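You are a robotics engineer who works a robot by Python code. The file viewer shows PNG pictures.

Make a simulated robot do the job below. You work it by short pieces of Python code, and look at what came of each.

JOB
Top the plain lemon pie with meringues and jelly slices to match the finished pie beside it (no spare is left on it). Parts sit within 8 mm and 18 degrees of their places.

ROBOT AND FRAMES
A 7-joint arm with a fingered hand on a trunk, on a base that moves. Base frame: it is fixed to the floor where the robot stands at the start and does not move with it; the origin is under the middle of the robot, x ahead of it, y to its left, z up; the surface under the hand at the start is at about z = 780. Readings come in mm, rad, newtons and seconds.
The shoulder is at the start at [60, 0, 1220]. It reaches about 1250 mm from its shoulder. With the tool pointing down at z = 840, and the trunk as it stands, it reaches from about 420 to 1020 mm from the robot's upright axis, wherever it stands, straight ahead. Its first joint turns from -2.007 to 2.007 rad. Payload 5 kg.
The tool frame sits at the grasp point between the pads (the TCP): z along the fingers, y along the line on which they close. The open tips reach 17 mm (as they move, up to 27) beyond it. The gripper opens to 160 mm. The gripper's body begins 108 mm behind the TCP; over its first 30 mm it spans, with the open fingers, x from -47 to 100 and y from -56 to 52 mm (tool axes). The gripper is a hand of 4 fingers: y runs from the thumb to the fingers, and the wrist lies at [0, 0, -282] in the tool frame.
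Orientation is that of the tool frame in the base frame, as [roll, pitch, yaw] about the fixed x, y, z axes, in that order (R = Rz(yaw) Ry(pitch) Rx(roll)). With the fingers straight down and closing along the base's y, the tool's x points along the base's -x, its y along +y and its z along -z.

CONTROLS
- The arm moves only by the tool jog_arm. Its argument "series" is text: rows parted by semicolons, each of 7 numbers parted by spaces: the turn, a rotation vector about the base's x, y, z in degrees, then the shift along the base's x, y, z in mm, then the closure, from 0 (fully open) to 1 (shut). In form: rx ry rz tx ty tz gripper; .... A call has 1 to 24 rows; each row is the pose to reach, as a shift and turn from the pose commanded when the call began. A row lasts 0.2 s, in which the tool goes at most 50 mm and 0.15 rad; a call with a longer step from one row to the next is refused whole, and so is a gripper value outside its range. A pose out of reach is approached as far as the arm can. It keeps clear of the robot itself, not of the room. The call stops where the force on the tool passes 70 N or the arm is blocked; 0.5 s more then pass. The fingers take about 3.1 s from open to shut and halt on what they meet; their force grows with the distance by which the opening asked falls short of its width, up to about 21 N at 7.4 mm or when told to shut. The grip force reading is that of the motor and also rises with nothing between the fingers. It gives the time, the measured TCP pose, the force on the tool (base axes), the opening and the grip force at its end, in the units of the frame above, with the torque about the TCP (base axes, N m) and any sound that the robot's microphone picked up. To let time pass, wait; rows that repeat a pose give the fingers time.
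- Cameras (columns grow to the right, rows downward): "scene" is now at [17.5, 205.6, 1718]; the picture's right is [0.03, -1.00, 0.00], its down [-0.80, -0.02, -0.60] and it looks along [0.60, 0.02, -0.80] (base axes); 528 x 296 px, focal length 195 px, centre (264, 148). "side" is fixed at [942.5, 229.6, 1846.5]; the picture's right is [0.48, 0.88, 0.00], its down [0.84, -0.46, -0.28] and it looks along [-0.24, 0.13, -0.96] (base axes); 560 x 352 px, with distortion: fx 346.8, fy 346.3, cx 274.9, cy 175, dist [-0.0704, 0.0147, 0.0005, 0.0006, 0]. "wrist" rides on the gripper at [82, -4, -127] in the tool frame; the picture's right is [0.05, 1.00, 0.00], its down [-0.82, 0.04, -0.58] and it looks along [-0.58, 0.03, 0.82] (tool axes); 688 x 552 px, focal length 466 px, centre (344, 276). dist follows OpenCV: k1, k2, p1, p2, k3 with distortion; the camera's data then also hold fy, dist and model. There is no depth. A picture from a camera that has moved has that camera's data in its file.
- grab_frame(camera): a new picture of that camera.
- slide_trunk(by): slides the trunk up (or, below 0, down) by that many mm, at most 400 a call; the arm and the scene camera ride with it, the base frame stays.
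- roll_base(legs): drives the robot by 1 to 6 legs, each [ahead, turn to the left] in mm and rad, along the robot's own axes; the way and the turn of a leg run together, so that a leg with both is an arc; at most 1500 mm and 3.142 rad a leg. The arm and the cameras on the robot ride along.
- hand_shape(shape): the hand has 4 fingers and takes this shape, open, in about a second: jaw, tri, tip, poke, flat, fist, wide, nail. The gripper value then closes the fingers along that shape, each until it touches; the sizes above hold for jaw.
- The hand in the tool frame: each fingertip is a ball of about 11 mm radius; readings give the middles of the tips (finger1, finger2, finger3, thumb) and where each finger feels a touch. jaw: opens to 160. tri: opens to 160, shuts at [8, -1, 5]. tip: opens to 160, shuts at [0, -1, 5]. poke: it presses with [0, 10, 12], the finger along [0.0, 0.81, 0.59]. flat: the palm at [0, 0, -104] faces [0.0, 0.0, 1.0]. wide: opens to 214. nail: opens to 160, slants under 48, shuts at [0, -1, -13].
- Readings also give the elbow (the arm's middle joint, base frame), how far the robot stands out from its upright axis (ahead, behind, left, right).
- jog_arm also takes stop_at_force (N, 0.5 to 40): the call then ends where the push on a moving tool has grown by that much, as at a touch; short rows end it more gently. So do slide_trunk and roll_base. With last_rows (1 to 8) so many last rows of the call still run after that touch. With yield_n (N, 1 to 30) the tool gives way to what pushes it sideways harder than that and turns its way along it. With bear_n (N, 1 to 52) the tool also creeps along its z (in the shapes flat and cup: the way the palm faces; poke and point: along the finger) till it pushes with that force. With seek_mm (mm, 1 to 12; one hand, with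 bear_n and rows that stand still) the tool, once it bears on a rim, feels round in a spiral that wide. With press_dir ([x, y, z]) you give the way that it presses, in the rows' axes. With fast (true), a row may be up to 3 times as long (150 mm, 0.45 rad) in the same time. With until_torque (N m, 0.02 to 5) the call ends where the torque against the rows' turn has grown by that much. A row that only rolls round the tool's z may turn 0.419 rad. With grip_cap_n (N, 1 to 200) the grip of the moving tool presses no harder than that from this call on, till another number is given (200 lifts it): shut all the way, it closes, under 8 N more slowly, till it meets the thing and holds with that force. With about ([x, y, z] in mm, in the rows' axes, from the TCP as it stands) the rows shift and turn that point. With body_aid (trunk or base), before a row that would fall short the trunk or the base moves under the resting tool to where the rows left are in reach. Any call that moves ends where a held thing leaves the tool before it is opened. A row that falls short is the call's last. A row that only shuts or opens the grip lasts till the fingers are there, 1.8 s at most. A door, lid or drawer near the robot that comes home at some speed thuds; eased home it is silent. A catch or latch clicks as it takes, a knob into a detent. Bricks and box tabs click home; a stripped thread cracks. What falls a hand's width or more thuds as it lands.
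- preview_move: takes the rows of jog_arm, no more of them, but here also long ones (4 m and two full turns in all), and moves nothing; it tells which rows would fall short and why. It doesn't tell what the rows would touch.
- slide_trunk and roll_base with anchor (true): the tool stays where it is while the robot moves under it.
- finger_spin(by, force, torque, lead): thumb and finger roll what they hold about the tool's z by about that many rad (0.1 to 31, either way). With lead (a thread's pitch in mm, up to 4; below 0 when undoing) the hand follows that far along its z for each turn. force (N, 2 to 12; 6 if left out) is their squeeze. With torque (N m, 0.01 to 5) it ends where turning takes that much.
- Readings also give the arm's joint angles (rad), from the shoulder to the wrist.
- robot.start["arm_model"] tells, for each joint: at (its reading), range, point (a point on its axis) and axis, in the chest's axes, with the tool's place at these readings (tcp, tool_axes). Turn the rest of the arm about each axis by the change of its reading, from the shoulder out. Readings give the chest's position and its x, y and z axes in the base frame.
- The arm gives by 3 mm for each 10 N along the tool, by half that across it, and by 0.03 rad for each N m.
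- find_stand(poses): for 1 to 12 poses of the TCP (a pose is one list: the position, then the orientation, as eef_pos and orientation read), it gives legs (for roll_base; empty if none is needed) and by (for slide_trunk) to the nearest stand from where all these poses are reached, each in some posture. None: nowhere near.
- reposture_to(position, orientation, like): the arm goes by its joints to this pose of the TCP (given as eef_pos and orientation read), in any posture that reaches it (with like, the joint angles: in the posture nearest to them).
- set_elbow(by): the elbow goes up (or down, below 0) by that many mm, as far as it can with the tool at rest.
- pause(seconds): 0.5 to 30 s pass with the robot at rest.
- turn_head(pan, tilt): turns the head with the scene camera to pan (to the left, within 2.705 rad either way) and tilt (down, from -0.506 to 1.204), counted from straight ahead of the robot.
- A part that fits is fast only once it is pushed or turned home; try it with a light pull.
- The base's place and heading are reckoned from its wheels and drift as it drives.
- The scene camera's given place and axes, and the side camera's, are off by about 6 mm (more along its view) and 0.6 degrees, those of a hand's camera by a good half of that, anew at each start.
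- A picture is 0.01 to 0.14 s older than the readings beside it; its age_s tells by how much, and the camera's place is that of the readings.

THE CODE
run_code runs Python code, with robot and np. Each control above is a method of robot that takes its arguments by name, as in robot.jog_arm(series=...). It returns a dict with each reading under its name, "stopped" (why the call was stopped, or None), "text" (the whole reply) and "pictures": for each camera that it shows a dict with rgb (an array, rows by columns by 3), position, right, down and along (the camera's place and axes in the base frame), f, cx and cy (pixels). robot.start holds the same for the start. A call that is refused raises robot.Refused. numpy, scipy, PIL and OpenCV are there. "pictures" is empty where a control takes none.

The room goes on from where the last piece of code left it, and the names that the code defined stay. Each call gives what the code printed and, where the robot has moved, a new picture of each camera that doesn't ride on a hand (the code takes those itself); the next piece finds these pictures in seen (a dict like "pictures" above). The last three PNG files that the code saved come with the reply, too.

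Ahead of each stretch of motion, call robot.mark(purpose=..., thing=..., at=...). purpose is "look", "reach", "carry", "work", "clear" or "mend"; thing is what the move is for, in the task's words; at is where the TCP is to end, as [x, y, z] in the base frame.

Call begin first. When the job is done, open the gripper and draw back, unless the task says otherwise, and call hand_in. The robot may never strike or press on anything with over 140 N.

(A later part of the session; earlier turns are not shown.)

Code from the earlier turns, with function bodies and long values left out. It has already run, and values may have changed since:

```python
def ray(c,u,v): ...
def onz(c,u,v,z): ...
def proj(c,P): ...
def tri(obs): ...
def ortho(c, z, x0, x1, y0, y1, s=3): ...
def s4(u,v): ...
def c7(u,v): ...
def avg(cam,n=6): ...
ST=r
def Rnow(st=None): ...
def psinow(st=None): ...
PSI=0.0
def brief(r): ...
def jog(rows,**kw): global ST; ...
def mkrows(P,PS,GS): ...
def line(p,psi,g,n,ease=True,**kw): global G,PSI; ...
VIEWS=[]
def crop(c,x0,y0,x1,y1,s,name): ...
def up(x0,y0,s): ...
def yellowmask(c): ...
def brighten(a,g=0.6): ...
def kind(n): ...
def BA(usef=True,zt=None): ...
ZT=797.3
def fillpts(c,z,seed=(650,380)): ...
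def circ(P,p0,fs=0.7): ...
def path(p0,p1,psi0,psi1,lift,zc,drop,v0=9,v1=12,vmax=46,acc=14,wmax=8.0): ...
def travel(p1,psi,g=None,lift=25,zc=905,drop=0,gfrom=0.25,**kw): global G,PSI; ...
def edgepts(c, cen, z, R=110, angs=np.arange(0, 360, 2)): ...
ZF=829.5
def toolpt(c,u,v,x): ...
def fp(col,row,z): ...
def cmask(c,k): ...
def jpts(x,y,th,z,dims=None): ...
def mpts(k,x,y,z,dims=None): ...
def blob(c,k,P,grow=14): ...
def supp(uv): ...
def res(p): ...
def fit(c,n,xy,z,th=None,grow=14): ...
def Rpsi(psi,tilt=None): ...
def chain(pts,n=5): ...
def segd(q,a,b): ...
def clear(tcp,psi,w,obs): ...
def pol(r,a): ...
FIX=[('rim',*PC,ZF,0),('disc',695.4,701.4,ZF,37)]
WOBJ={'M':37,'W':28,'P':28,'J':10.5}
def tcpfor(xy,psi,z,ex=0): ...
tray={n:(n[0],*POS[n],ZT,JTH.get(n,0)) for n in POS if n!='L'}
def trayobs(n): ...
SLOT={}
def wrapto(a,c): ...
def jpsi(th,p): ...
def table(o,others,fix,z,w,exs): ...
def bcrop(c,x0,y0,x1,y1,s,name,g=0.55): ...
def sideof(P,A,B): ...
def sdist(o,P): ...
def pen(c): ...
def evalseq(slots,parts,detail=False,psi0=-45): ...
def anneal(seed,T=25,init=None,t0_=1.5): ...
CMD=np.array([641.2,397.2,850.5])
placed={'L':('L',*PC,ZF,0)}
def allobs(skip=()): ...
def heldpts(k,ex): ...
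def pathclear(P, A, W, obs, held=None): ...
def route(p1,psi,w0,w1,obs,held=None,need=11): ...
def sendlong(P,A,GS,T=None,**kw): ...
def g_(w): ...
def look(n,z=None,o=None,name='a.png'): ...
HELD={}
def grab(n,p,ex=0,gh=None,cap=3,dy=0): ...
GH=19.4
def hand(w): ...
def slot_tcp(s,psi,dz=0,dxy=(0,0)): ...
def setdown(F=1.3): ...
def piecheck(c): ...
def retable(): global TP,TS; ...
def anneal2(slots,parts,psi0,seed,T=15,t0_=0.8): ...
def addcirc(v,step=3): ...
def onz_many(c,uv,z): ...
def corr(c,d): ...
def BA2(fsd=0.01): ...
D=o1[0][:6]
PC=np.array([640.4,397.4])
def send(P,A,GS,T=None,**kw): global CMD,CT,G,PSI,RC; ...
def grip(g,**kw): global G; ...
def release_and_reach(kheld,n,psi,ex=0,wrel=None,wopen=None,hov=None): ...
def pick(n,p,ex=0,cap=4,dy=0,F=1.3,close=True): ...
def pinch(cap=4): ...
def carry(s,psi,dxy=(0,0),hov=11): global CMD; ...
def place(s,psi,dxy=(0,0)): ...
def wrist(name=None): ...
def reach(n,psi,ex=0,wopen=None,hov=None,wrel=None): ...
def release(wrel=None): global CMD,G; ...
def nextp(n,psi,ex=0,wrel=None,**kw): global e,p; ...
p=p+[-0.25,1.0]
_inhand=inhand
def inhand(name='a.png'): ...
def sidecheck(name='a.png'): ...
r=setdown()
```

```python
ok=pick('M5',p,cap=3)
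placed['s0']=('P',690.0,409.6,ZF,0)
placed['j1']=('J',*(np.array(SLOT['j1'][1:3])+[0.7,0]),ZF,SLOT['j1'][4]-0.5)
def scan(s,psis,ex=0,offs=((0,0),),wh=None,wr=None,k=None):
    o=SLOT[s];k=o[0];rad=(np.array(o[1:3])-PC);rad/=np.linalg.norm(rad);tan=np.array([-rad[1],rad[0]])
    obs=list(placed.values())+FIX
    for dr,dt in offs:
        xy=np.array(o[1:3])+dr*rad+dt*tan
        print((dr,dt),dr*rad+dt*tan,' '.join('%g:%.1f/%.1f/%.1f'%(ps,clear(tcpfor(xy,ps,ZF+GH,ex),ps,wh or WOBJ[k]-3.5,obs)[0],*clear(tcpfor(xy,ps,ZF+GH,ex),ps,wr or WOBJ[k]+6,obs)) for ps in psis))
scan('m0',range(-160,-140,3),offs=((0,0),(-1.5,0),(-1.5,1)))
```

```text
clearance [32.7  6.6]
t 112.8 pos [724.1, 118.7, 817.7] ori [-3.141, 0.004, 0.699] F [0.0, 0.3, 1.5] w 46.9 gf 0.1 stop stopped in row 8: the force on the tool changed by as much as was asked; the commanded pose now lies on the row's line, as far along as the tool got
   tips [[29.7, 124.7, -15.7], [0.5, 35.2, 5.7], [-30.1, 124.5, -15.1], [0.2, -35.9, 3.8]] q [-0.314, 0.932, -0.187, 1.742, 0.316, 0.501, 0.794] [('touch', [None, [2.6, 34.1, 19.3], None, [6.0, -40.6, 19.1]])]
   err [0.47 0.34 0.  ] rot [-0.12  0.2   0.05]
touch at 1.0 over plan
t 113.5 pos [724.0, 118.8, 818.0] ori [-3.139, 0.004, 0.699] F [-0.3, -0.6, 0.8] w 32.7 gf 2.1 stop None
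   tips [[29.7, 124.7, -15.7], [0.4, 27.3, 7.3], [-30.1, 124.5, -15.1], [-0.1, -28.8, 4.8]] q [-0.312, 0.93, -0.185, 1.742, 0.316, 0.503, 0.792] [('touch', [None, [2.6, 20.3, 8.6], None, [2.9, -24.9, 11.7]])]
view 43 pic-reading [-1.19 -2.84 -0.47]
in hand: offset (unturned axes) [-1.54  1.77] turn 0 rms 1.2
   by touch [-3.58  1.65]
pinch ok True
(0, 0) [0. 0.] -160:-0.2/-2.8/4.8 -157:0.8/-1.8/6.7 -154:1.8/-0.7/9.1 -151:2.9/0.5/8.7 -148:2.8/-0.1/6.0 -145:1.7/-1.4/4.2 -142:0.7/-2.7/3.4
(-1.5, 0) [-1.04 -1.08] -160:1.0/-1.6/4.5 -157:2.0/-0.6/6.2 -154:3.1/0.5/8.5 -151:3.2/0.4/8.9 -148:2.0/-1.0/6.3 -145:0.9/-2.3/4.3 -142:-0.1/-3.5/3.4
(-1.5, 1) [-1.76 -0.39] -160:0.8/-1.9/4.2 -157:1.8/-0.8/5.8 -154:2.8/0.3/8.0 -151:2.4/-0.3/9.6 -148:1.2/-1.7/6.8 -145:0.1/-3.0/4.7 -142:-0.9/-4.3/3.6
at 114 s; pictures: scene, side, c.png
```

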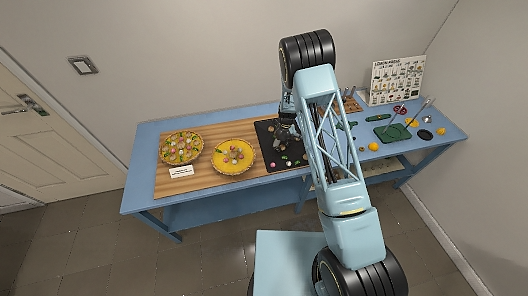

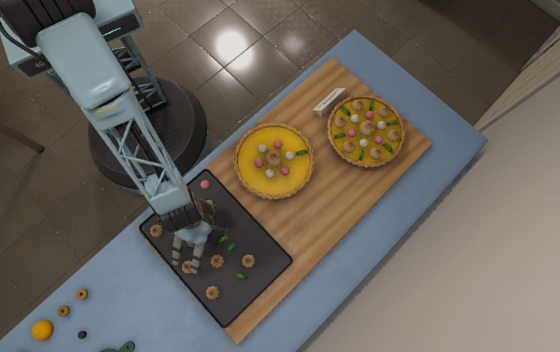

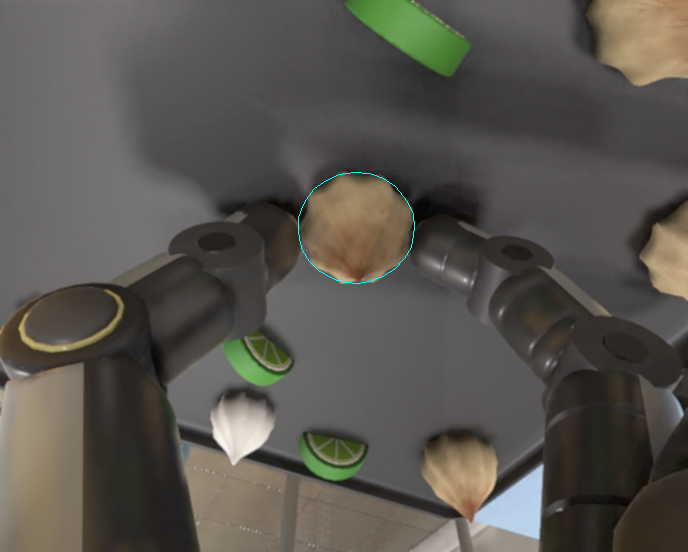

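```python
HELD['off']=np.array([-1.8,1.7])
def hand(w):
    yf=w/2+10.3;yt=-(w/2+12.5)
    act=np.vstack([chain([(0.5,yf,6.5,11),(0,yf+18,-13,11.5),(0,yf+31,-50,13)]),chain([(0.5,yt,5,12.5),(0,yt-8,-19.5,14),(0,yt-29,-52,16)]),[(0.5,yt-3,10,9)]])
    idle=np.vstack([chain([(s*30,y,z,11),(s*30,y-8,z-25,12),(s*30,75,-65,13)],4) for s in(1,-1) for y,z in((109,-3.7),(116,-8),(124,-15))])
    return act,idle
def detail(t,psi,w):
    Hh=np.vstack(hand(w));P=Hh[:,:3]@Rpsi(psi).as_matrix().T+t
    obs=dict(placed);obs['rim']=FIX[0];out=[]
    for n,o in obs.items():
        d=sdist(o,P)-Hh[:,3];i=d.argmin();out.append((round(float(d[i]),1),n,'F' if i<10 else 'T' if i<21 else 'I'))
    return sorted(out)[:3]
def radtan(s):
    rad=(np.array(SLOT[s][1:3])-PC);rad/=np.linalg.norm(rad);return rad,np.array([-rad[1],rad[0]])
def tune(s,psis,drs,dts,w):
    rad,tan=radtan(s);out=[]
    for dr in drs:
        for dt in dts:
            c=[(detail(slot_tcp(s,ps,0,dr*rad+dt*tan),ps,w),ps) for ps in psis];b=max(c,key=lambda x:x[0][0][0]);print((dr,dt),b[1],b[0])
tune('m0',range(-162,-138),(0,-1.5),(-2,-1,0,1),40)
```

```text
(0, -2) -152 [(2.3, 'j1', 'T'), (2.5, 'rim', 'T'), (6.7, 's0', 'F')]
(0, -1) -153 [(1.7, 'rim', 'T'), (2.0, 'j1', 'T'), (6.2, 's0', 'F')]
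(0, 0) -153 [(1.3, 'j1', 'T'), (1.4, 'rim', 'T'), (6.1, 's0', 'F')]
(0, 1) -153 [(0.7, 'j1', 'T'), (1.1, 'rim', 'T'), (6.1, 's0', 'F')]
(-1.5, -2) -155 [(2.4, 'rim', 'T'), (2.8, 'j1', 'T'), (3.8, 's0', 'F')]
(-1.5, -1) -155 [(2.1, 'j1', 'T'), (2.1, 'rim', 'T'), (3.8, 's0', 'F')]
(-1.5, 0) -155 [(1.4, 'j1', 'T'), (1.8, 'rim', 'T'), (3.7, 's0', 'F')]
(-1.5, 1) -156 [(1.0, 'rim', 'T'), (1.2, 'j1', 'T'), (3.3, 's0', 'F')]
at 114 s; pictures: none, as the robot has not moved
```

```python
def offs(s,dr,dt):
    rad,tan=radtan(s);return dr*rad+dt*tan
if place('m0',-155,offs('m0',-1.5,-1)):
    nextp('M4',-105,wrel=40.5)
```

```text
place clearance [3.6 8.6] [0.9 8.6]
route (20, 905, 25, np.float64(12.2)) rows 12
t 116.6 pos [696.2, 455.4, 859.2] ori [3.14, -0.003, 0.435] F [0.5, -0.1, -0.4] w 32.8 gf 2.8 stop None
   tips [[29.7, 111.1, -4.3], [0.4, 27.3, 7.3], [-29.9, 111.0, -4.6], [0.0, -27.7, 3.9]] q [-0.815, 1.021, -0.314, 1.417, 0.389, 0.763, 1.497] [('touch', [None, [1.5, 20.1, 6.4], None, [1.7, -18.1, 5.6]])]
   err [-1.19 -1.47 -1.85] rot [-0.01 -0.19 -0.08]
t 118.5 pos [695.8, 456.0, 849.3] ori [3.14, -0.003, 0.435] F [-0.1, -0.4, -0.4] w 32.6 gf 2.6 stop stopped in row 6: the force on the tool changed by as much as was asked; the commanded pose now lies on the row's line, as far along as the tool got
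   tips [[29.7, 111.1, -4.3], [0.4, 27.3, 7.3], [-29.9, 111.0, -4.6], [-0.3, -28.6, 4.7]] q [-0.813, 1.035, -0.309, 1.41, 0.391, 0.752, 1.496] [('touch', [None, [2.0, 19.0, 6.4], None, [1.9, -18.1, 4.6]])]
   err [-1.59 -0.87  0.  ] rot [-0.01 -0.19 -0.08]
set down: TCP -0.7500000000001137 mm over the planned height
t 120.2 pos [695.9, 456.4, 849.8] ori [3.14, -0.003, 0.435] F [0.6, -0.2, -0.4] w 38.7 gf 0.2 stop None
   tips [[29.5, 124.1, -15.3], [-0.2, 31.0, 6.5], [-30.7, 122.8, -13.8], [0.7, -33.1, 3.9]] q [-0.813, 1.035, -0.309, 1.41, 0.391, 0.752, 1.497] []
view 44 pic-reading [ 0.96 -0.07  0.05]
pick clearance [10.3  7.1]
route (32, 925, 0, np.float64(13.3)) rows 14
t 123.5 pos [803.8, 23.0, 842.3] ori [-3.14, -0.002, 1.308] F [0.0, -0.1, 0.1] w 46.8 gf 0.0 stop None
   tips [[29.6, 126.1, -15.7], [0.3, 34.2, 6.7], [-30.5, 124.0, -15.0], [0.3, -36.7, 3.7]] q [-0.077, 0.969, -0.07, 1.536, 0.105, 0.641, 0.216] []
   err [-0.78 -0.02  1.6 ] rot [ 0.13  0.06 -0.06]
view 45 pic-reading [ 1.02 -0.45 -0.26]
fit M4 [802.62  22.58] rms 1.0 shift [-0.7  -0.78]
at 123 s; pictures: scene, side, b.png, a.png
```

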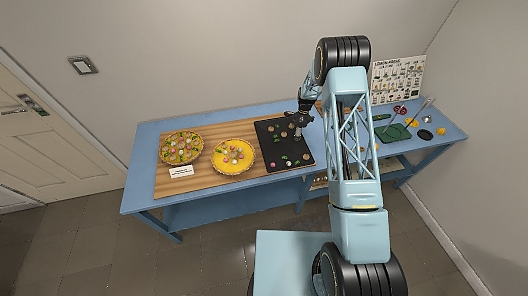

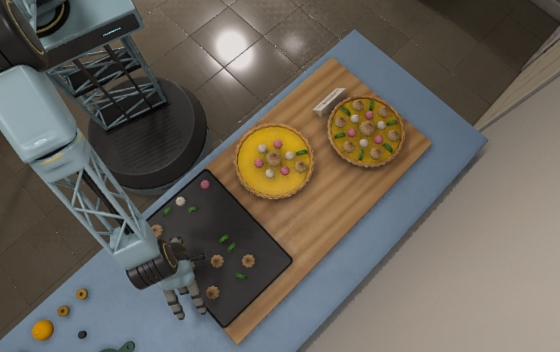

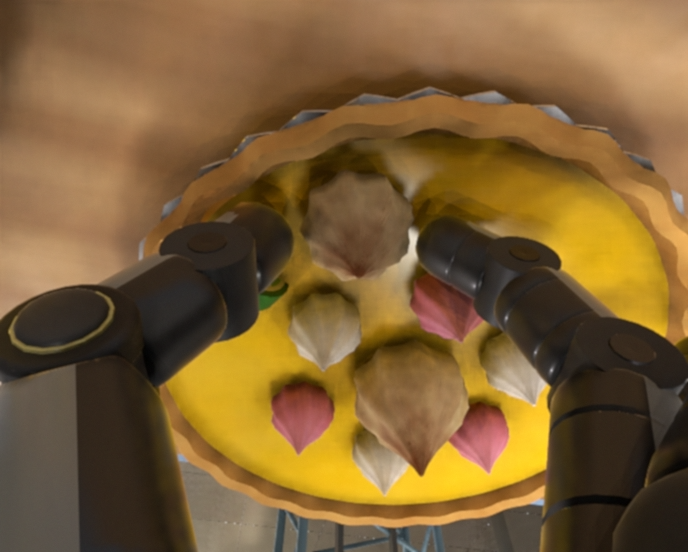

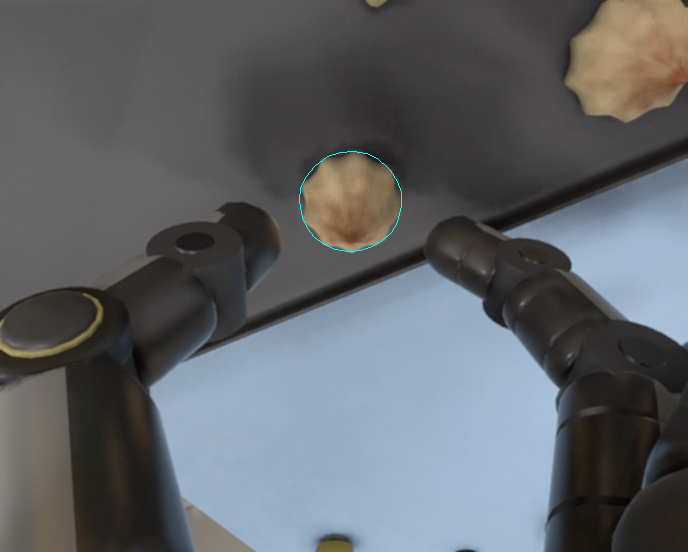

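```python
placed['m0']=('M',placed['m0'][1]-1.0,placed['m0'][2]-0.5,ZF,0)
def pinch(cap=3):
    r=grip(1.0,grip_cap_n=cap)
    if r['grasp_force']<cap*0.8: r=jog([[0,0,0,0,0,0,1]])
    HELD['gh']=(CMD[2]+r['eef_pos'][2])/2-ZT
    _inhand('c.png')
    tc=r.get('touch') or [None]*4
    ok=tc[1] is not None and tc[3] is not None and abs(r['width']-(WOBJ[HELD['n'][0]]-4))<3
    print('pinch ok',ok); return ok
ok=pick('M4',p,cap=3,dy=-0.8)
if ok: tune('m1',range(-66,-44),(0,-1.5),(-1,0,1),40)
```

```text
clearance [9.7 7.4]
t 125.6 pos [804.3, 23.4, 817.0] ori [3.141, -0.003, 1.305] F [0.1, -0.3, 0.3] w 47.3 gf 0.1 stop stopped in row 8: the force on the tool changed by as much as was asked; the commanded pose now lies on the row's line, as far along as the tool got
   tips [[29.6, 126.1, -15.7], [0.5, 33.5, 6.2], [-30.5, 124.0, -15.0], [0.3, -36.7, 3.7]] q [-0.075, 1.007, -0.068, 1.525, 0.106, 0.613, 0.216] [('touch', [None, None, None, [-4.8, -41.8, 19.1]])]
   err [0.65 1.22 0.  ] rot [ 0.16 -0.08 -0.23]
touch at 0.3 over plan
t 126.3 pos [804.2, 23.4, 817.3] ori [-3.14, -0.003, 1.305] F [0.2, 0.2, 1.7] w 33.4 gf 2.5 stop None
   tips [[29.6, 126.1, -15.7], [-0.3, 28.2, 6.1], [-30.5, 124.0, -15.0], [0.4, -30.0, 5.0]] q [-0.075, 1.005, -0.068, 1.525, 0.106, 0.614, 0.216] [('touch', [None, [-1.5, 18.6, 6.9], None, [-0.4, -26.2, 12.1]])]
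view 46 pic-reading [ 0.43 -0.42 -0.23]
in hand: offset (unturned axes) [0.36 0.42] turn 0 rms 2.8
pinch ok True
(0, -1) -58 [(2.4, 'j1', 'F'), (2.5, 'rim', 'F'), (8.0, 's2', 'T')]
(0, 0) -58 [(2.8, 'j1', 'F'), (2.8, 'rim', 'F'), (8.1, 's2', 'T')]
(0, 1) -58 [(3.1, 'rim', 'F'), (3.3, 'j1', 'F'), (8.2, 's2', 'T')]
(-1.5, -1) -55 [(2.6, 'rim', 'F'), (3.0, 'j1', 'F'), (4.9, 's2', 'T')]
(-1.5, 0) -56 [(2.9, 'j1', 'F'), (3.3, 'rim', 'F'), (5.6, 's2', 'T')]
(-1.5, 1) -56 [(3.4, 'j1', 'F'), (3.6, 'rim', 'F'), (5.7, 's2', 'T')]
at 126 s; pictures: scene, side, c.png
```

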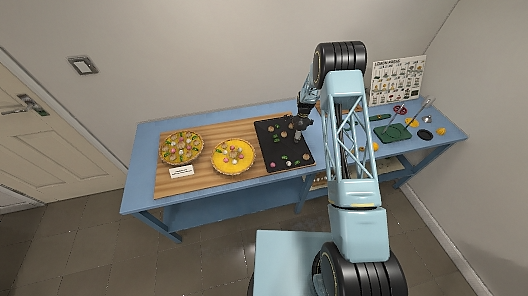

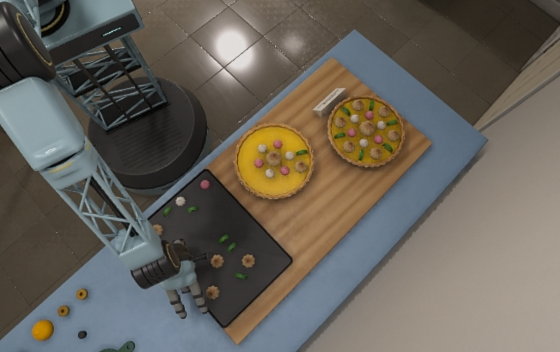

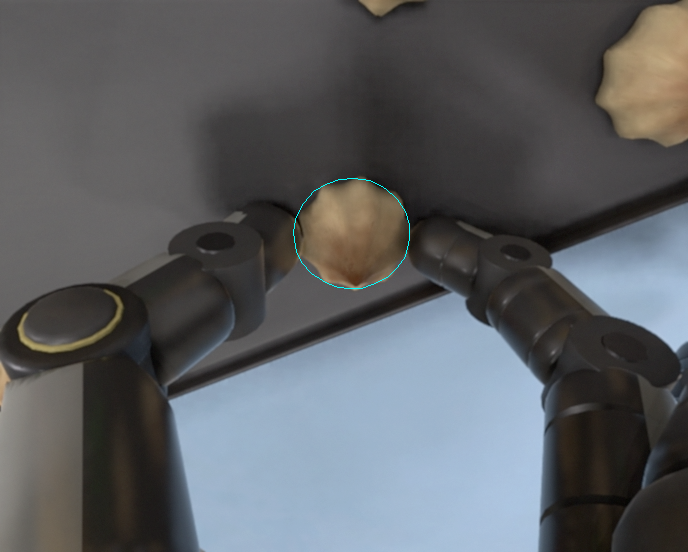

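```python
HELD['off']=np.array([0.3,1.1])
if place('m1',-56,offs('m1',-1.5,0)):
    nextp('J1',-65,ex=0,wrel=40.5,wopen=18)
```

```text
place clearance [4.1 6.7] [2.5 6.7]
route (20, 945, 12, np.float64(11.7)) rows 15
t 130.0 pos [618.5, 477.2, 859.6] ori [-3.137, -0.005, 2.16] F [-0.5, 0.3, 0.0] w 31.4 gf 2.6 stop None
   tips [[29.9, 110.6, -3.9], [-0.1, 26.7, 7.1], [-30.3, 111.7, -4.7], [-0.6, -29.5, 4.5]] q [-0.644, 0.929, 0.089, 1.576, -0.112, 0.646, 0.199] [('touch', [None, [-1.9, 19.1, 6.8], None, [0.8, -18.6, 6.4]])]
   err [ 1.51 -1.13 -0.75] rot [ 0.09  0.38 -0.24]
t 131.6 pos [616.7, 478.4, 849.8] ori [3.138, 0.002, 2.17] F [-0.1, -0.2, 1.5] w 31.4 gf 2.7 stop stopped in row 6: the force on the tool changed by as much as was asked; the commanded pose now lies on the row's line, as far along as the tool got
   tips [[29.9, 110.6, -3.9], [-0.1, 26.7, 7.1], [-30.3, 111.7, -4.7], [-0.6, -29.5, 4.5]] q [-0.651, 0.941, 0.086, 1.578, -0.119, 0.625, 0.199] [('touch', [None, [-0.5, 18.7, 6.8], None, [1.1, -22.3, 9.0]])]
   err [-0.29  0.07  0.  ] rot [ 0.02 -0.23  0.33]
set down: TCP 0.4499999999999318 mm over the planned height
t 133.3 pos [617.9, 478.0, 851.2] ori [3.138, 0.002, 2.17] F [-0.4, 0.0, 0.6] w 39.6 gf 0.0 stop None
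   tips [[29.7, 119.6, -11.2], [0.4, 30.3, 6.0], [-30.3, 123.4, -14.5], [0.0, -33.3, 5.2]] q [-0.651, 0.941, 0.084, 1.578, -0.119, 0.623, 0.199] []
view 47 pic-reading [ 0.59  0.43 -0.65]
pick clearance [-4.6 40.5]
route (32, 945, 0, np.float64(16.4)) rows 14
t 136.6 pos [623.5, 33.0, 839.3] ori [-3.138, -0.002, 1.979] F [-0.1, -0.7, 0.1] w 17.3 gf 0.0 stop None
   tips [[30.4, 124.5, -14.5], [0.4, 18.6, 7.2], [-29.3, 122.5, -12.7], [0.0, -22.5, 3.8]] q [-0.01, 0.778, 0.059, 2.047, -0.138, 0.321, -0.225] []
   err [-0.3  -2.81 -1.4 ] rot [0.02 0.23 0.39]
view 48 pic-reading [ 0.62 -0.27  0.86]
fit J1 [622.66  34.75 -65.31] rms 1.0 shift [ 0.06 -0.55]
at 137 s; pictures: scene, side, b.png, a.png
```

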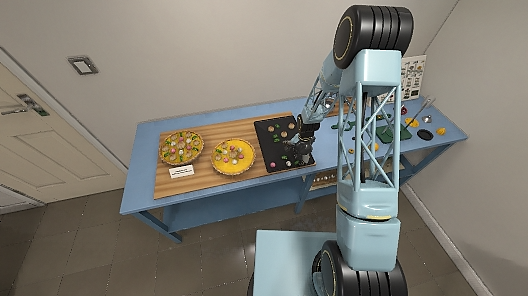

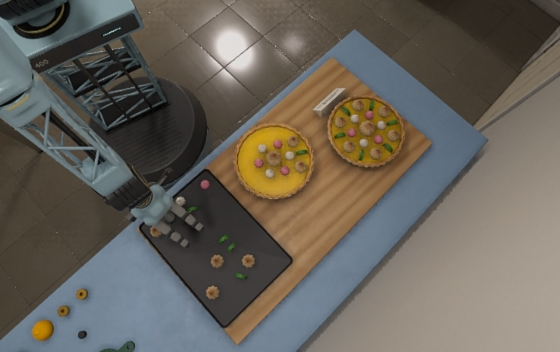

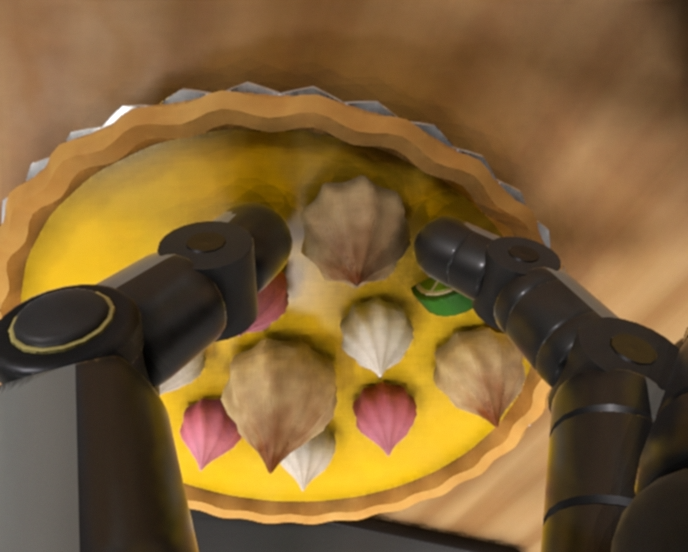

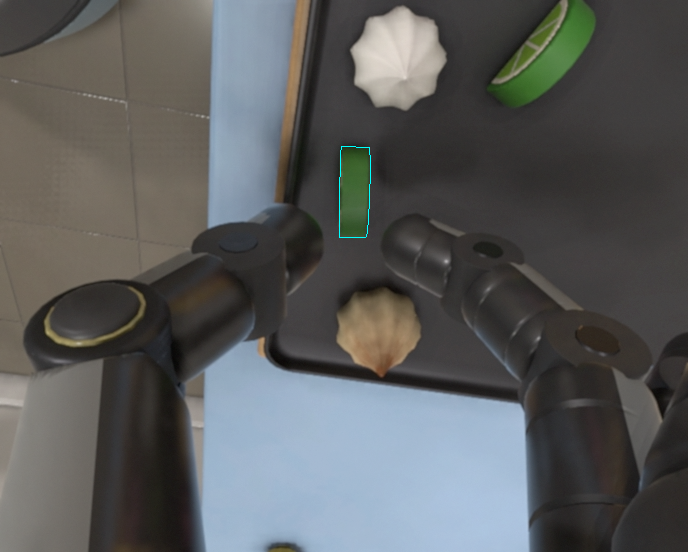

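```python
pick('J1',p,ex=0,cap=3,dy=-0.3,close=False)
bcrop(VIEWS[-1],230,140,460,320,4,'b.png',0.6)
```

```text
clearance [-4.6 38.3]
t 138.2 pos [624.2, 38.8, 823.9] ori [-3.138, 0.003, 1.996] F [0.7, -0.3, 0.3] w 17.4 gf 0.0 stop stopped in row 6: the force on the tool changed by as much as was asked; the commanded pose now lies on the row's line, as far along as the tool got
   tips [[30.4, 123.2, -14.5], [0.4, 18.6, 7.2], [-29.6, 124.2, -14.2], [-0.5, -21.0, 3.9]] q [-0.021, 0.81, 0.056, 2.037, -0.147, 0.3, -0.227] [('touch', [None, None, None, [8.6, -24.9, 17.0]])]
   err [0.27 1.66 0.  ] rot [-0.24  0.12 -0.32]
touch at 7.2 over plan
view 49 pic-reading [ 0.36 -1.66 -0.94]
at 138 s; pictures: scene, side, a.png, b.png
```

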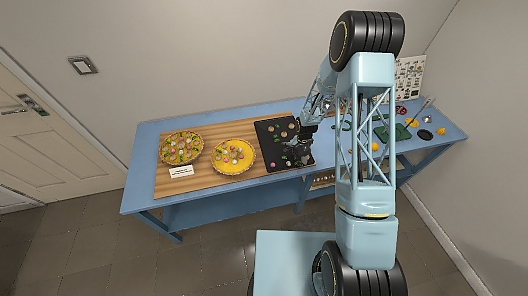

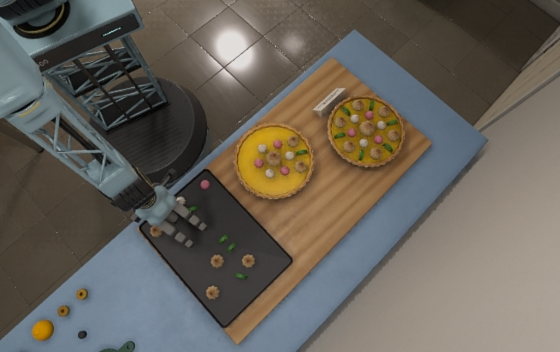

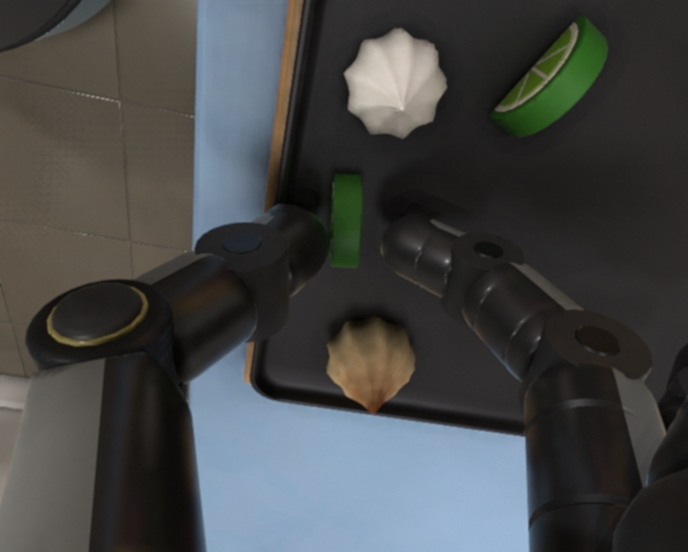

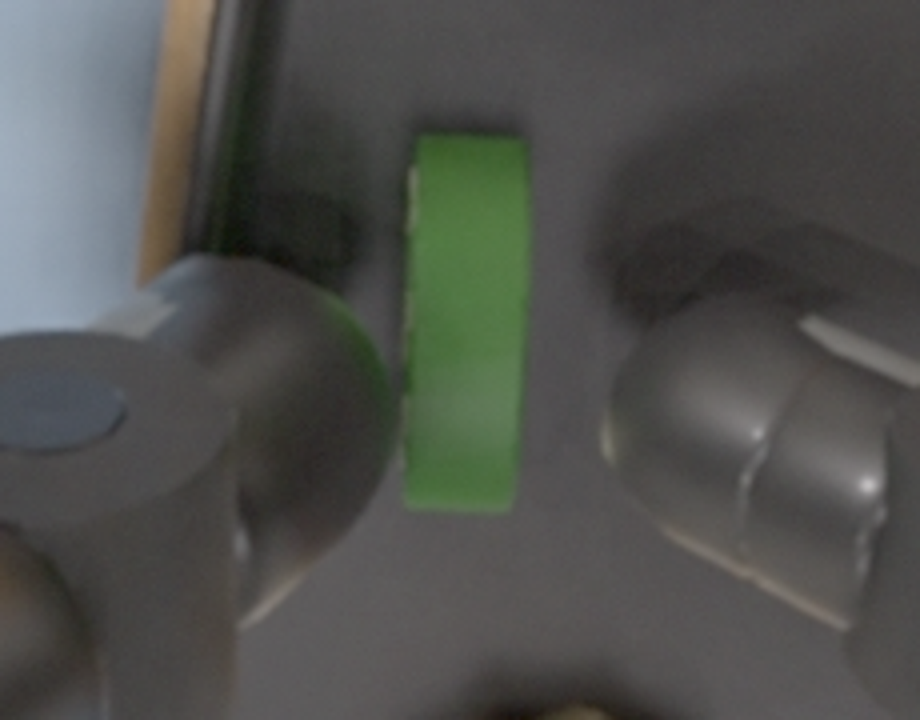

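```python
c=corr(VIEWS[-1],D);q,e,_=fit(c,'J1',tray['J1'][1:3],ZT,PSI);print(q,e,PSI,c['R'].T@(np.r_[q[:2],ZT+17.8]-c['tcp']))
print(CMD,ST['eef_pos'])
```

```text
[622.58  35.58 -64.94] 0.8440285169784126 -65.31476274753237 [-2.24 -2.78  8.81]
[623.98  37.47 823.9 ] [624.2, 38.8, 823.9]
at 138 s; pictures: none, as the robot has not moved
```

```python
t=CMD+[-1.4,-2.8,0.1]
r=send([t,t],[PSI]*2,[float(g_(13)),1.0],grip_cap_n=3)
if r['grasp_force']<2.4: r=jog([[0,0,0,0,0,0,1]])
HELD['gh']=(CMD[2]+r['eef_pos'][2])/2-ZT
_inhand('a.png')
bcrop(VIEWS[-1],230,140,460,320,4,'b.png',0.6)
```

```text
t 139.4 pos [622.7, 34.1, 822.7] ori [-3.139, 0.002, 2.006] F [0.0, 0.2, 0.2] w 4.5 gf 2.8 stop None
   tips [[30.1, 115.6, -8.8], [0.0, 12.1, 7.6], [-29.2, 115.3, -8.4], [-0.4, -16.3, 3.8]] q [-0.016, 0.81, 0.058, 2.042, -0.152, 0.297, -0.236] [('touch', [None, [0.4, 5.0, 6.7], None, [0.3, -4.8, 6.6]])]
   err [ 0.12 -0.57 -1.3 ] rot [-0.17  0.09  0.25]
view 50 pic-reading [ 1.21 -0.   -0.05]
in hand: offset (unturned axes) [0.03 1.1 ] turn -0.23941432903329485 rms 1.9
at 139 s; pictures: scene, side, a.png, b.png
```

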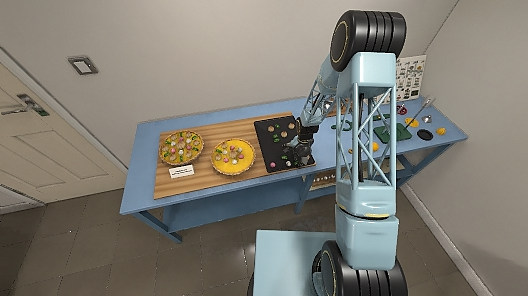

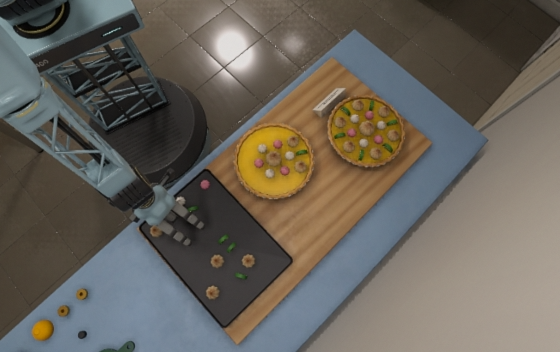

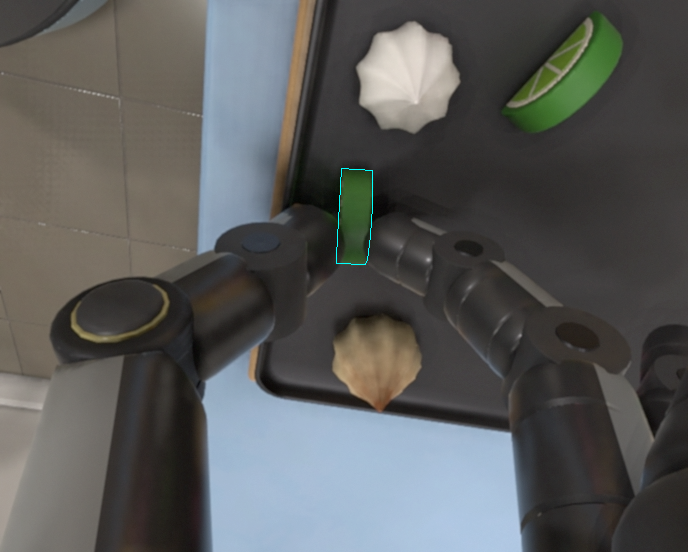

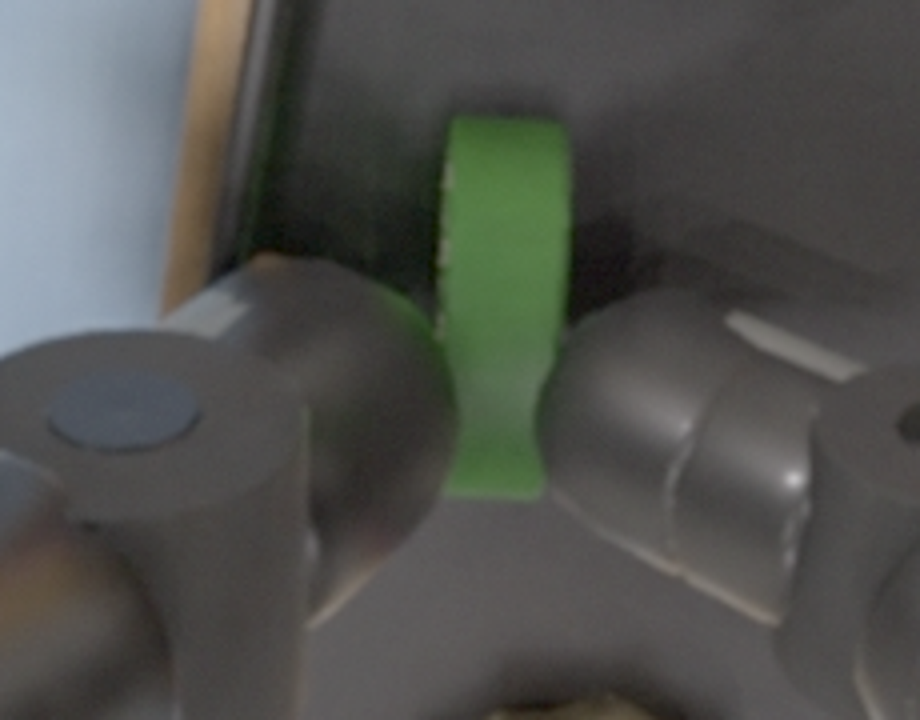

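```python
r=carry('j5',-45)
_inhand('a.png')
```

```text
place clearance [13.4 10.6] [12.5 10.6]
route (20, 885, 0, np.float64(12.6)) rows 10
t 142.1 pos [705.9, 335.8, 863.7] ori [3.141, 0.003, 2.382] F [-1.1, -0.2, -0.3] w 4.1 gf 3.1 stop None
   tips [[30.0, 110.4, -4.5], [-0.2, 13.5, 7.7], [-30.1, 110.8, -3.6], [-0.3, -14.7, 4.2]] q [-0.379, 0.913, 0.147, 1.604, -0.201, 0.639, -0.182] [('touch', [None, [0.2, 5.4, 7.0], None, [0.0, -4.6, 7.6]])]
   err [ 1.51 -0.51 -2.65] rot [-0.09 -0.15  0.04]
view 51 pic-reading [0.01 0.75 1.48]
in hand: offset (unturned axes) [1.25 0.9 ] turn -5.14426195526304 rms 5.4
at 142 s; pictures: scene, side, a.png
```

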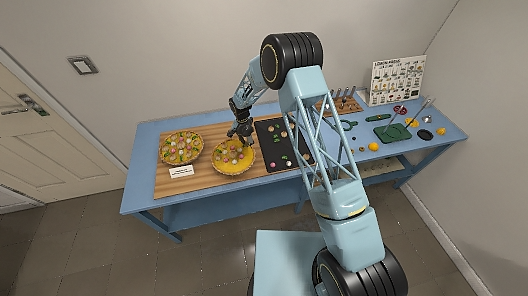

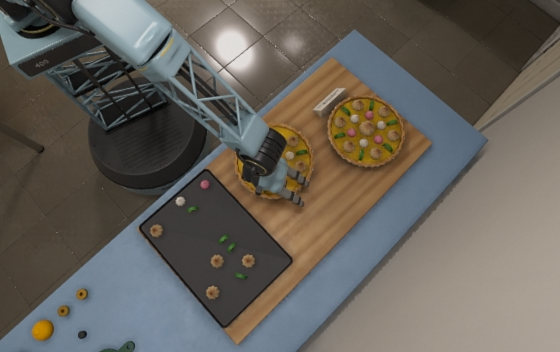

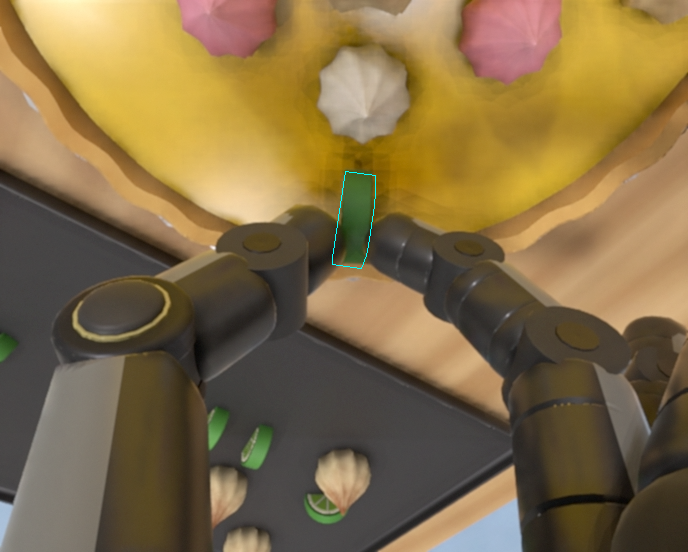

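```python
HELD['off']=np.array([0,1.4]);HELD['dth']=0
r=setdown(); wrist('c.png')
if r['stopped'] and abs(r['eef_pos'][2]-ZF-HELD['gh'])<3:
    nextp('M1',-40,wrel=18)
```

```text
t 143.9 pos [703.9, 336.5, 853.7] ori [3.138, 0.004, 2.384] F [0.3, 0.2, 0.7] w 4.0 gf 3.0 stop stopped in row 6: the force on the tool changed by as much as was asked; the commanded pose now lies on the row's line, as far along as the tool got
   tips [[30.0, 110.4, -4.5], [-0.2, 13.5, 7.7], [-30.1, 110.8, -3.6], [-0.3, -14.7, 4.2]] q [-0.382, 0.929, 0.145, 1.602, -0.202, 0.621, -0.178] [('touch', [None, [-0.3, 5.8, 7.3], None, [-0.1, -5.3, 7.3]])]
   err [-0.31  0.43  0.  ] rot [-0.01 -0.31  0.15]
set down: TCP -1.6549999999999727 mm over the planned height
view 52 pic-reading [ 0.64 -0.19  1.32]
t 145.5 pos [703.9, 337.1, 855.3] ori [3.138, 0.004, 2.384] F [0.0, 0.1, -0.2] w 18.7 gf 0.0 stop None
   tips [[30.0, 122.0, -12.8], [0.2, 19.9, 6.3], [-29.2, 123.1, -14.0], [-0.2, -22.4, 3.1]] q [-0.382, 0.927, 0.145, 1.602, -0.202, 0.623, -0.178] []
view 53 pic-reading [ 0.77  0.72 -0.02]
pick clearance [14.1  7.5]
route (32, 885, 0, np.float64(16.4)) rows 9
t 147.8 pos [872.2, 188.5, 843.5] ori [3.14, 0.0, 2.443] F [-0.7, 0.7, 0.1] w 47.2 gf 0.0 stop None
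   tips [[29.7, 122.5, -11.8], [0.1, 34.0, 6.3], [-29.3, 125.2, -15.0], [-0.9, -37.7, 3.9]] q [-0.127, 1.115, 0.185, 1.206, -0.223, 0.84, -0.513] []
   err [-1.15  1.18  2.8 ] rot [ 0.07 -0.06 -0.03]
view 54 pic-reading [1.51 0.62 1.42]
fit M1 [871.11 186.16] rms 1.2 shift [-1.4  -0.16]
at 148 s; pictures: scene, side, c.png, b.png, a.png
```

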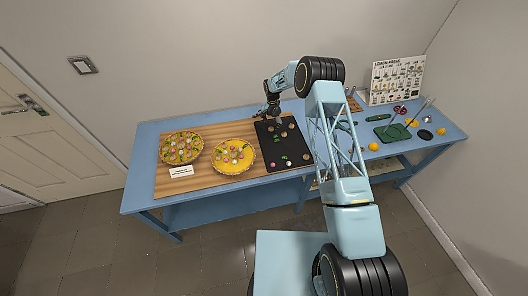

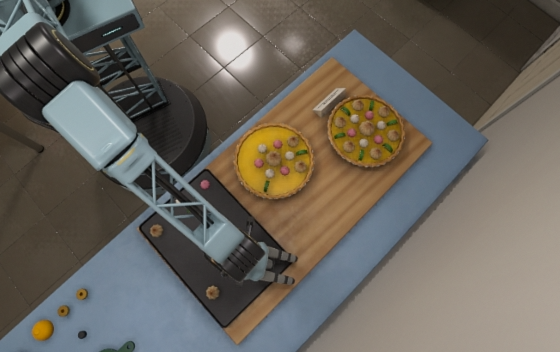

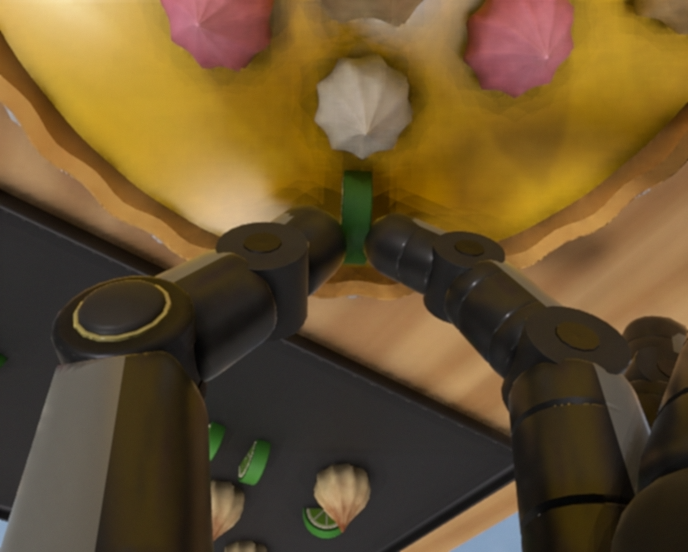

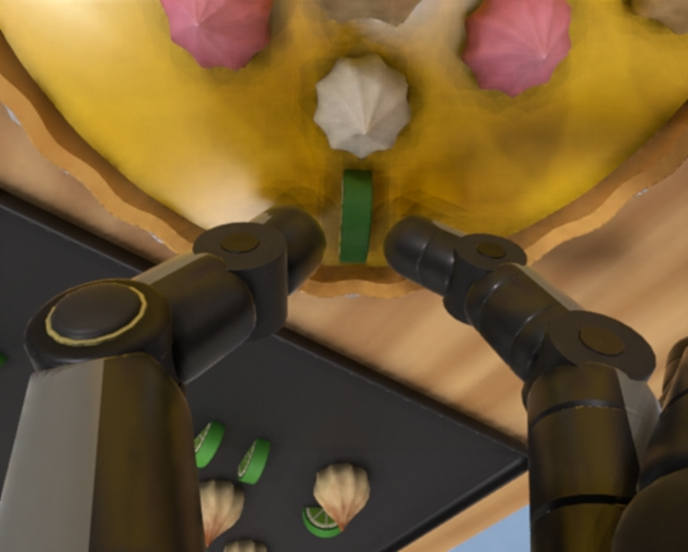

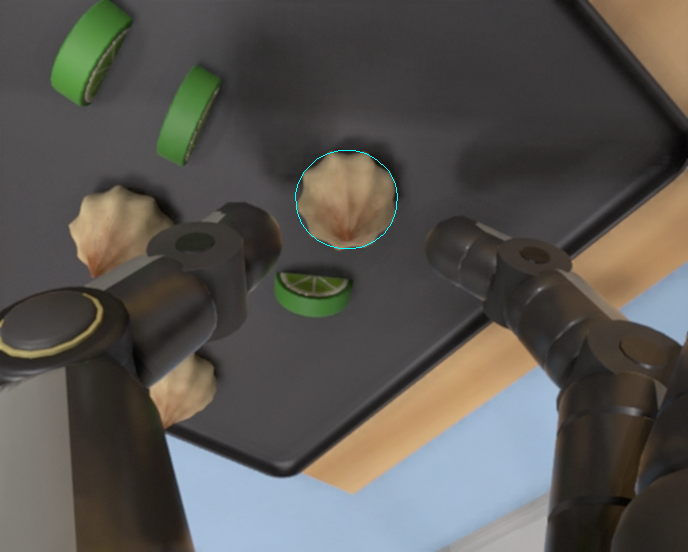

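```python
ok=pick('M1',p,cap=3,dy=-0.8)
if ok: tune('m5',range(-6,16),(0,-1.5),(-1,0,1),40)
```

```text
clearance [13.   7.9]
t 149.9 pos [873.5, 186.2, 816.5] ori [3.139, 0.002, 2.443] F [0.3, -0.3, 1.9] w 47.7 gf 0.0 stop stopped in row 8: the force on the tool changed by as much as was asked; the commanded pose now lies on the row's line, as far along as the tool got
   tips [[29.7, 122.5, -11.8], [0.6, 35.5, 6.0], [-29.3, 125.2, -15.0], [0.1, -36.7, 3.5]] q [-0.127, 1.152, 0.18, 1.196, -0.227, 0.812, -0.515] [('touch', [None, [1.9, 34.4, 18.6], None, [2.0, -41.6, 19.1]])]
   err [0.92 0.79 0.  ] rot [ 0.04 -0.18 -0.03]
touch at -0.2 over plan
t 150.6 pos [873.0, 184.8, 817.6] ori [3.14, 0.002, 2.443] F [0.4, -1.0, 1.3] w 34.7 gf 1.4 stop None
   tips [[30.0, 125.2, -14.8], [-0.1, 27.3, 6.0], [-29.3, 125.2, -15.0], [0.7, -29.9, 4.0]] q [-0.126, 1.15, 0.18, 1.199, -0.227, 0.81, -0.515] [('touch', [None, [0.3, 18.2, 5.8], None, [1.1, -27.2, 12.7]])]
t 151.3 pos [873.2, 185.1, 817.5] ori [3.14, 0.002, 2.443] F [0.5, -0.9, 0.6] w 34.8 gf 3.7 stop None
   tips [[30.6, 113.9, -6.4], [0.0, 27.1, 6.3], [-30.4, 116.3, -7.7], [0.7, -29.9, 4.0]] q [-0.127, 1.15, 0.18, 1.199, -0.227, 0.812, -0.515] [('touch', [None, [0.7, 17.5, 6.2], None, [0.7, -22.6, 8.0]])]
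view 55 pic-reading [-1.45  1.31 -0.45]
in hand: offset (unturned axes) [-0.7   0.83] turn 0 rms 1.5
pinch ok True
(0, -1) 3 [(1.3, 'rim', 'T'), (1.7, 'j5', 'T'), (2.9, 'm0', 'I')]
(0, 0) 2 [(1.9, 'rim', 'T'), (2.0, 'j5', 'T'), (3.6, 'm0', 'I')]
(0, 1) 1 [(2.2, 'j5', 'T'), (2.6, 'rim', 'T'), (4.4, 'm0', 'I')]
(-1.5, -1) 5 [(1.7, 'j5', 'T'), (1.7, 'rim', 'T'), (4.1, 'm0', 'I')]
(-1.5, 0) 4 [(2.0, 'j5', 'T'), (2.4, 'rim', 'T'), (4.4, 'm0', 'I')]
(-1.5, 1) 4 [(2.7, 'rim', 'T'), (2.8, 'j5', 'T'), (5.0, 's0', 'F')]
at 151 s; pictures: scene, side, c.png
```

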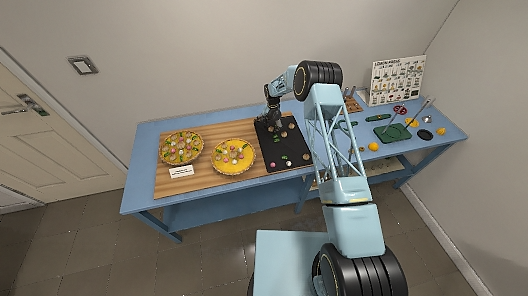

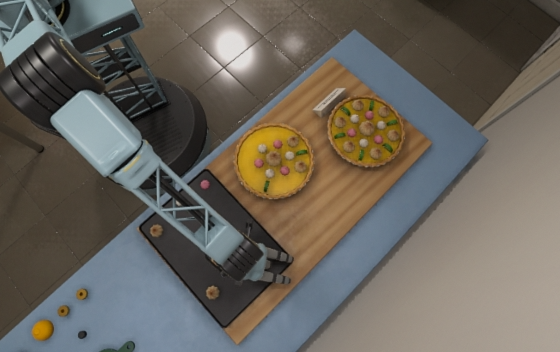

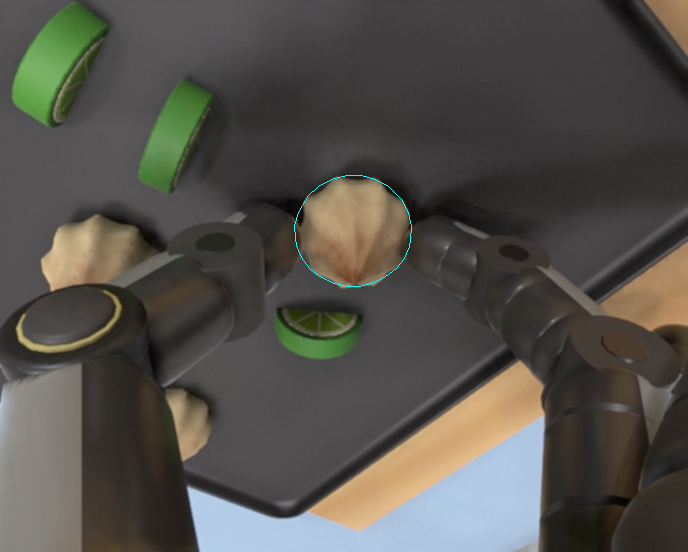

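```python
sv=dict(placed)
for dt in (0,1):
    placed['m5']=('M',*(np.array(SLOT['m5'][1:3])+offs('m5',-1.5,dt)),ZF,0)
    for gh,ex in ((19.4,4),(19.4,6),(22,5),(24,4),(25,2),(25,0)):
        for ps,sg in ((16.2,1),(-163.8,-1)):
            t=tcpfor(np.array(SLOT['j0'][1:3])+offs('j0',1,0),ps,ZF+gh,sg*ex)
            print(dt,gh,ex,ps,detail(t,ps,7),detail(t,ps,15)[:2])
placed.clear();placed.update(sv)
```

```text
0 19.4 4 16.2 [(0.7, 'm0', 'F'), (2.5, 'm5', 'T'), (5.0, 'rim', 'I')] [(-1.7, 'm0', 'F'), (-0.5, 'm5', 'T')]
0 19.4 4 -163.8 [(1.2, 'm5', 'F'), (2.6, 'm0', 'T'), (5.0, 'rim', 'I')] [(-1.0, 'm5', 'F'), (-0.2, 'm0', 'T')]
0 19.4 6 16.2 [(2.0, 'm0', 'F'), (3.7, 'm5', 'T'), (4.6, 'rim', 'T')] [(-0.3, 'm0', 'F'), (0.8, 'm5', 'T')]
0 19.4 6 -163.8 [(2.5, 'm5', 'F'), (3.7, 'rim', 'T'), (3.8, 'm0', 'T')] [(0.4, 'm5', 'F'), (1.2, 'm0', 'T')]
0 22 5 16.2 [(2.6, 'm0', 'F'), (3.6, 'm5', 'T'), (6.6, 'rim', 'T')] [(0.4, 'm0', 'F'), (0.6, 'm5', 'T')]
0 22 5 -163.8 [(3.2, 'm5', 'F'), (3.8, 'm0', 'T'), (5.7, 'rim', 'T')] [(1.0, 'm0', 'T'), (1.0, 'm5', 'F')]
0 24 4 16.2 [(3.1, 'm0', 'F'), (3.6, 'm5', 'T'), (8.5, 'rim', 'T')] [(0.7, 'm5', 'T'), (0.8, 'm0', 'F')]
0 24 4 -163.8 [(3.7, 'm5', 'F'), (3.8, 'm0', 'T'), (7.6, 'rim', 'T')] [(1.0, 'm0', 'T'), (1.5, 'm5', 'F')]
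0 25 2 16.2 [(2.4, 'm0', 'F'), (2.6, 'm5', 'T'), (10.1, 'rim', 'I')] [(-0.5, 'm5', 'T'), (0.1, 'm0', 'F')]
0 25 2 -163.8 [(2.7, 'm0', 'T'), (3.0, 'm5', 'F'), (9.8, 'rim', 'T')] [(-0.1, 'm0', 'T'), (0.8, 'm5', 'F')]
0 25 0 16.2 [(1.2, 'm0', 'F'), (1.4, 'm5', 'T'), (10.0, 'rim', 'I')] [(-1.7, 'm5', 'T'), (-1.1, 'm0', 'F')]
0 25 0 -163.8 [(1.5, 'm0', 'T'), (1.8, 'm5', 'F'), (10.0, 'rim', 'I')] [(-1.5, 'm0', 'T'), (-0.5, 'm5', 'F')]
1 19.4 4 16.2 [(0.7, 'm0', 'F'), (1.6, 'm5', 'T'), (5.0, 'rim', 'I')] [(-1.7, 'm0', 'F'), (-1.5, 'm5', 'T')]
1 19.4 4 -163.8 [(0.4, 'm5', 'F'), (2.6, 'm0', 'T'), (5.0, 'rim', 'I')] [(-1.8, 'm5', 'F'), (-0.2, 'm0', 'T')]
1 19.4 6 16.2 [(2.0, 'm0', 'F'), (2.8, 'm5', 'T'), (4.6, 'rim', 'T')] [(-0.3, 'm0', 'F'), (-0.2, 'm5', 'T')]
1 19.4 6 -163.8 [(1.7, 'm5', 'F'), (3.7, 'rim', 'T'), (3.8, 'm0', 'T')] [(-0.4, 'm5', 'F'), (1.2, 'm0', 'T')]
1 22 5 16.2 [(2.6, 'm0', 'F'), (2.6, 'm5', 'T'), (6.6, 'rim', 'T')] [(-0.3, 'm5', 'T'), (0.4, 'm0', 'F')]
1 22 5 -163.8 [(2.5, 'm5', 'F'), (3.8, 'm0', 'T'), (5.7, 'rim', 'T')] [(0.3, 'm5', 'F'), (1.0, 'm0', 'T')]
1 24 4 16.2 [(2.7, 'm5', 'T'), (3.1, 'm0', 'F'), (8.5, 'rim', 'T')] [(-0.2, 'm5', 'T'), (0.8, 'm0', 'F')]
1 24 4 -163.8 [(2.9, 'm5', 'F'), (3.8, 'm0', 'T'), (7.6, 'rim', 'T')] [(0.7, 'm5', 'F'), (1.0, 'm0', 'T')]
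1 25 2 16.2 [(1.6, 'm5', 'T'), (2.4, 'm0', 'F'), (10.1, 'rim', 'I')] [(-1.4, 'm5', 'T'), (0.1, 'm0', 'F')]
1 25 2 -163.8 [(2.2, 'm5', 'F'), (2.7, 'm0', 'T'), (9.8, 'rim', 'T')] [(-0.1, 'm0', 'T'), (-0.0, 'm5', 'F')]
1 25 0 16.2 [(0.4, 'm5', 'T'), (1.2, 'm0', 'F'), (10.0, 'rim', 'I')] [(-2.7, 'm5', 'T'), (-1.1, 'm0', 'F')]
1 25 0 -163.8 [(1.0, 'm5', 'F'), (1.5, 'm0', 'T'), (10.0, 'rim', 'I')] [(-1.5, 'm0', 'T'), (-1.2, 'm5', 'F')]
at 151 s; pictures: none, as the robot has not moved
```

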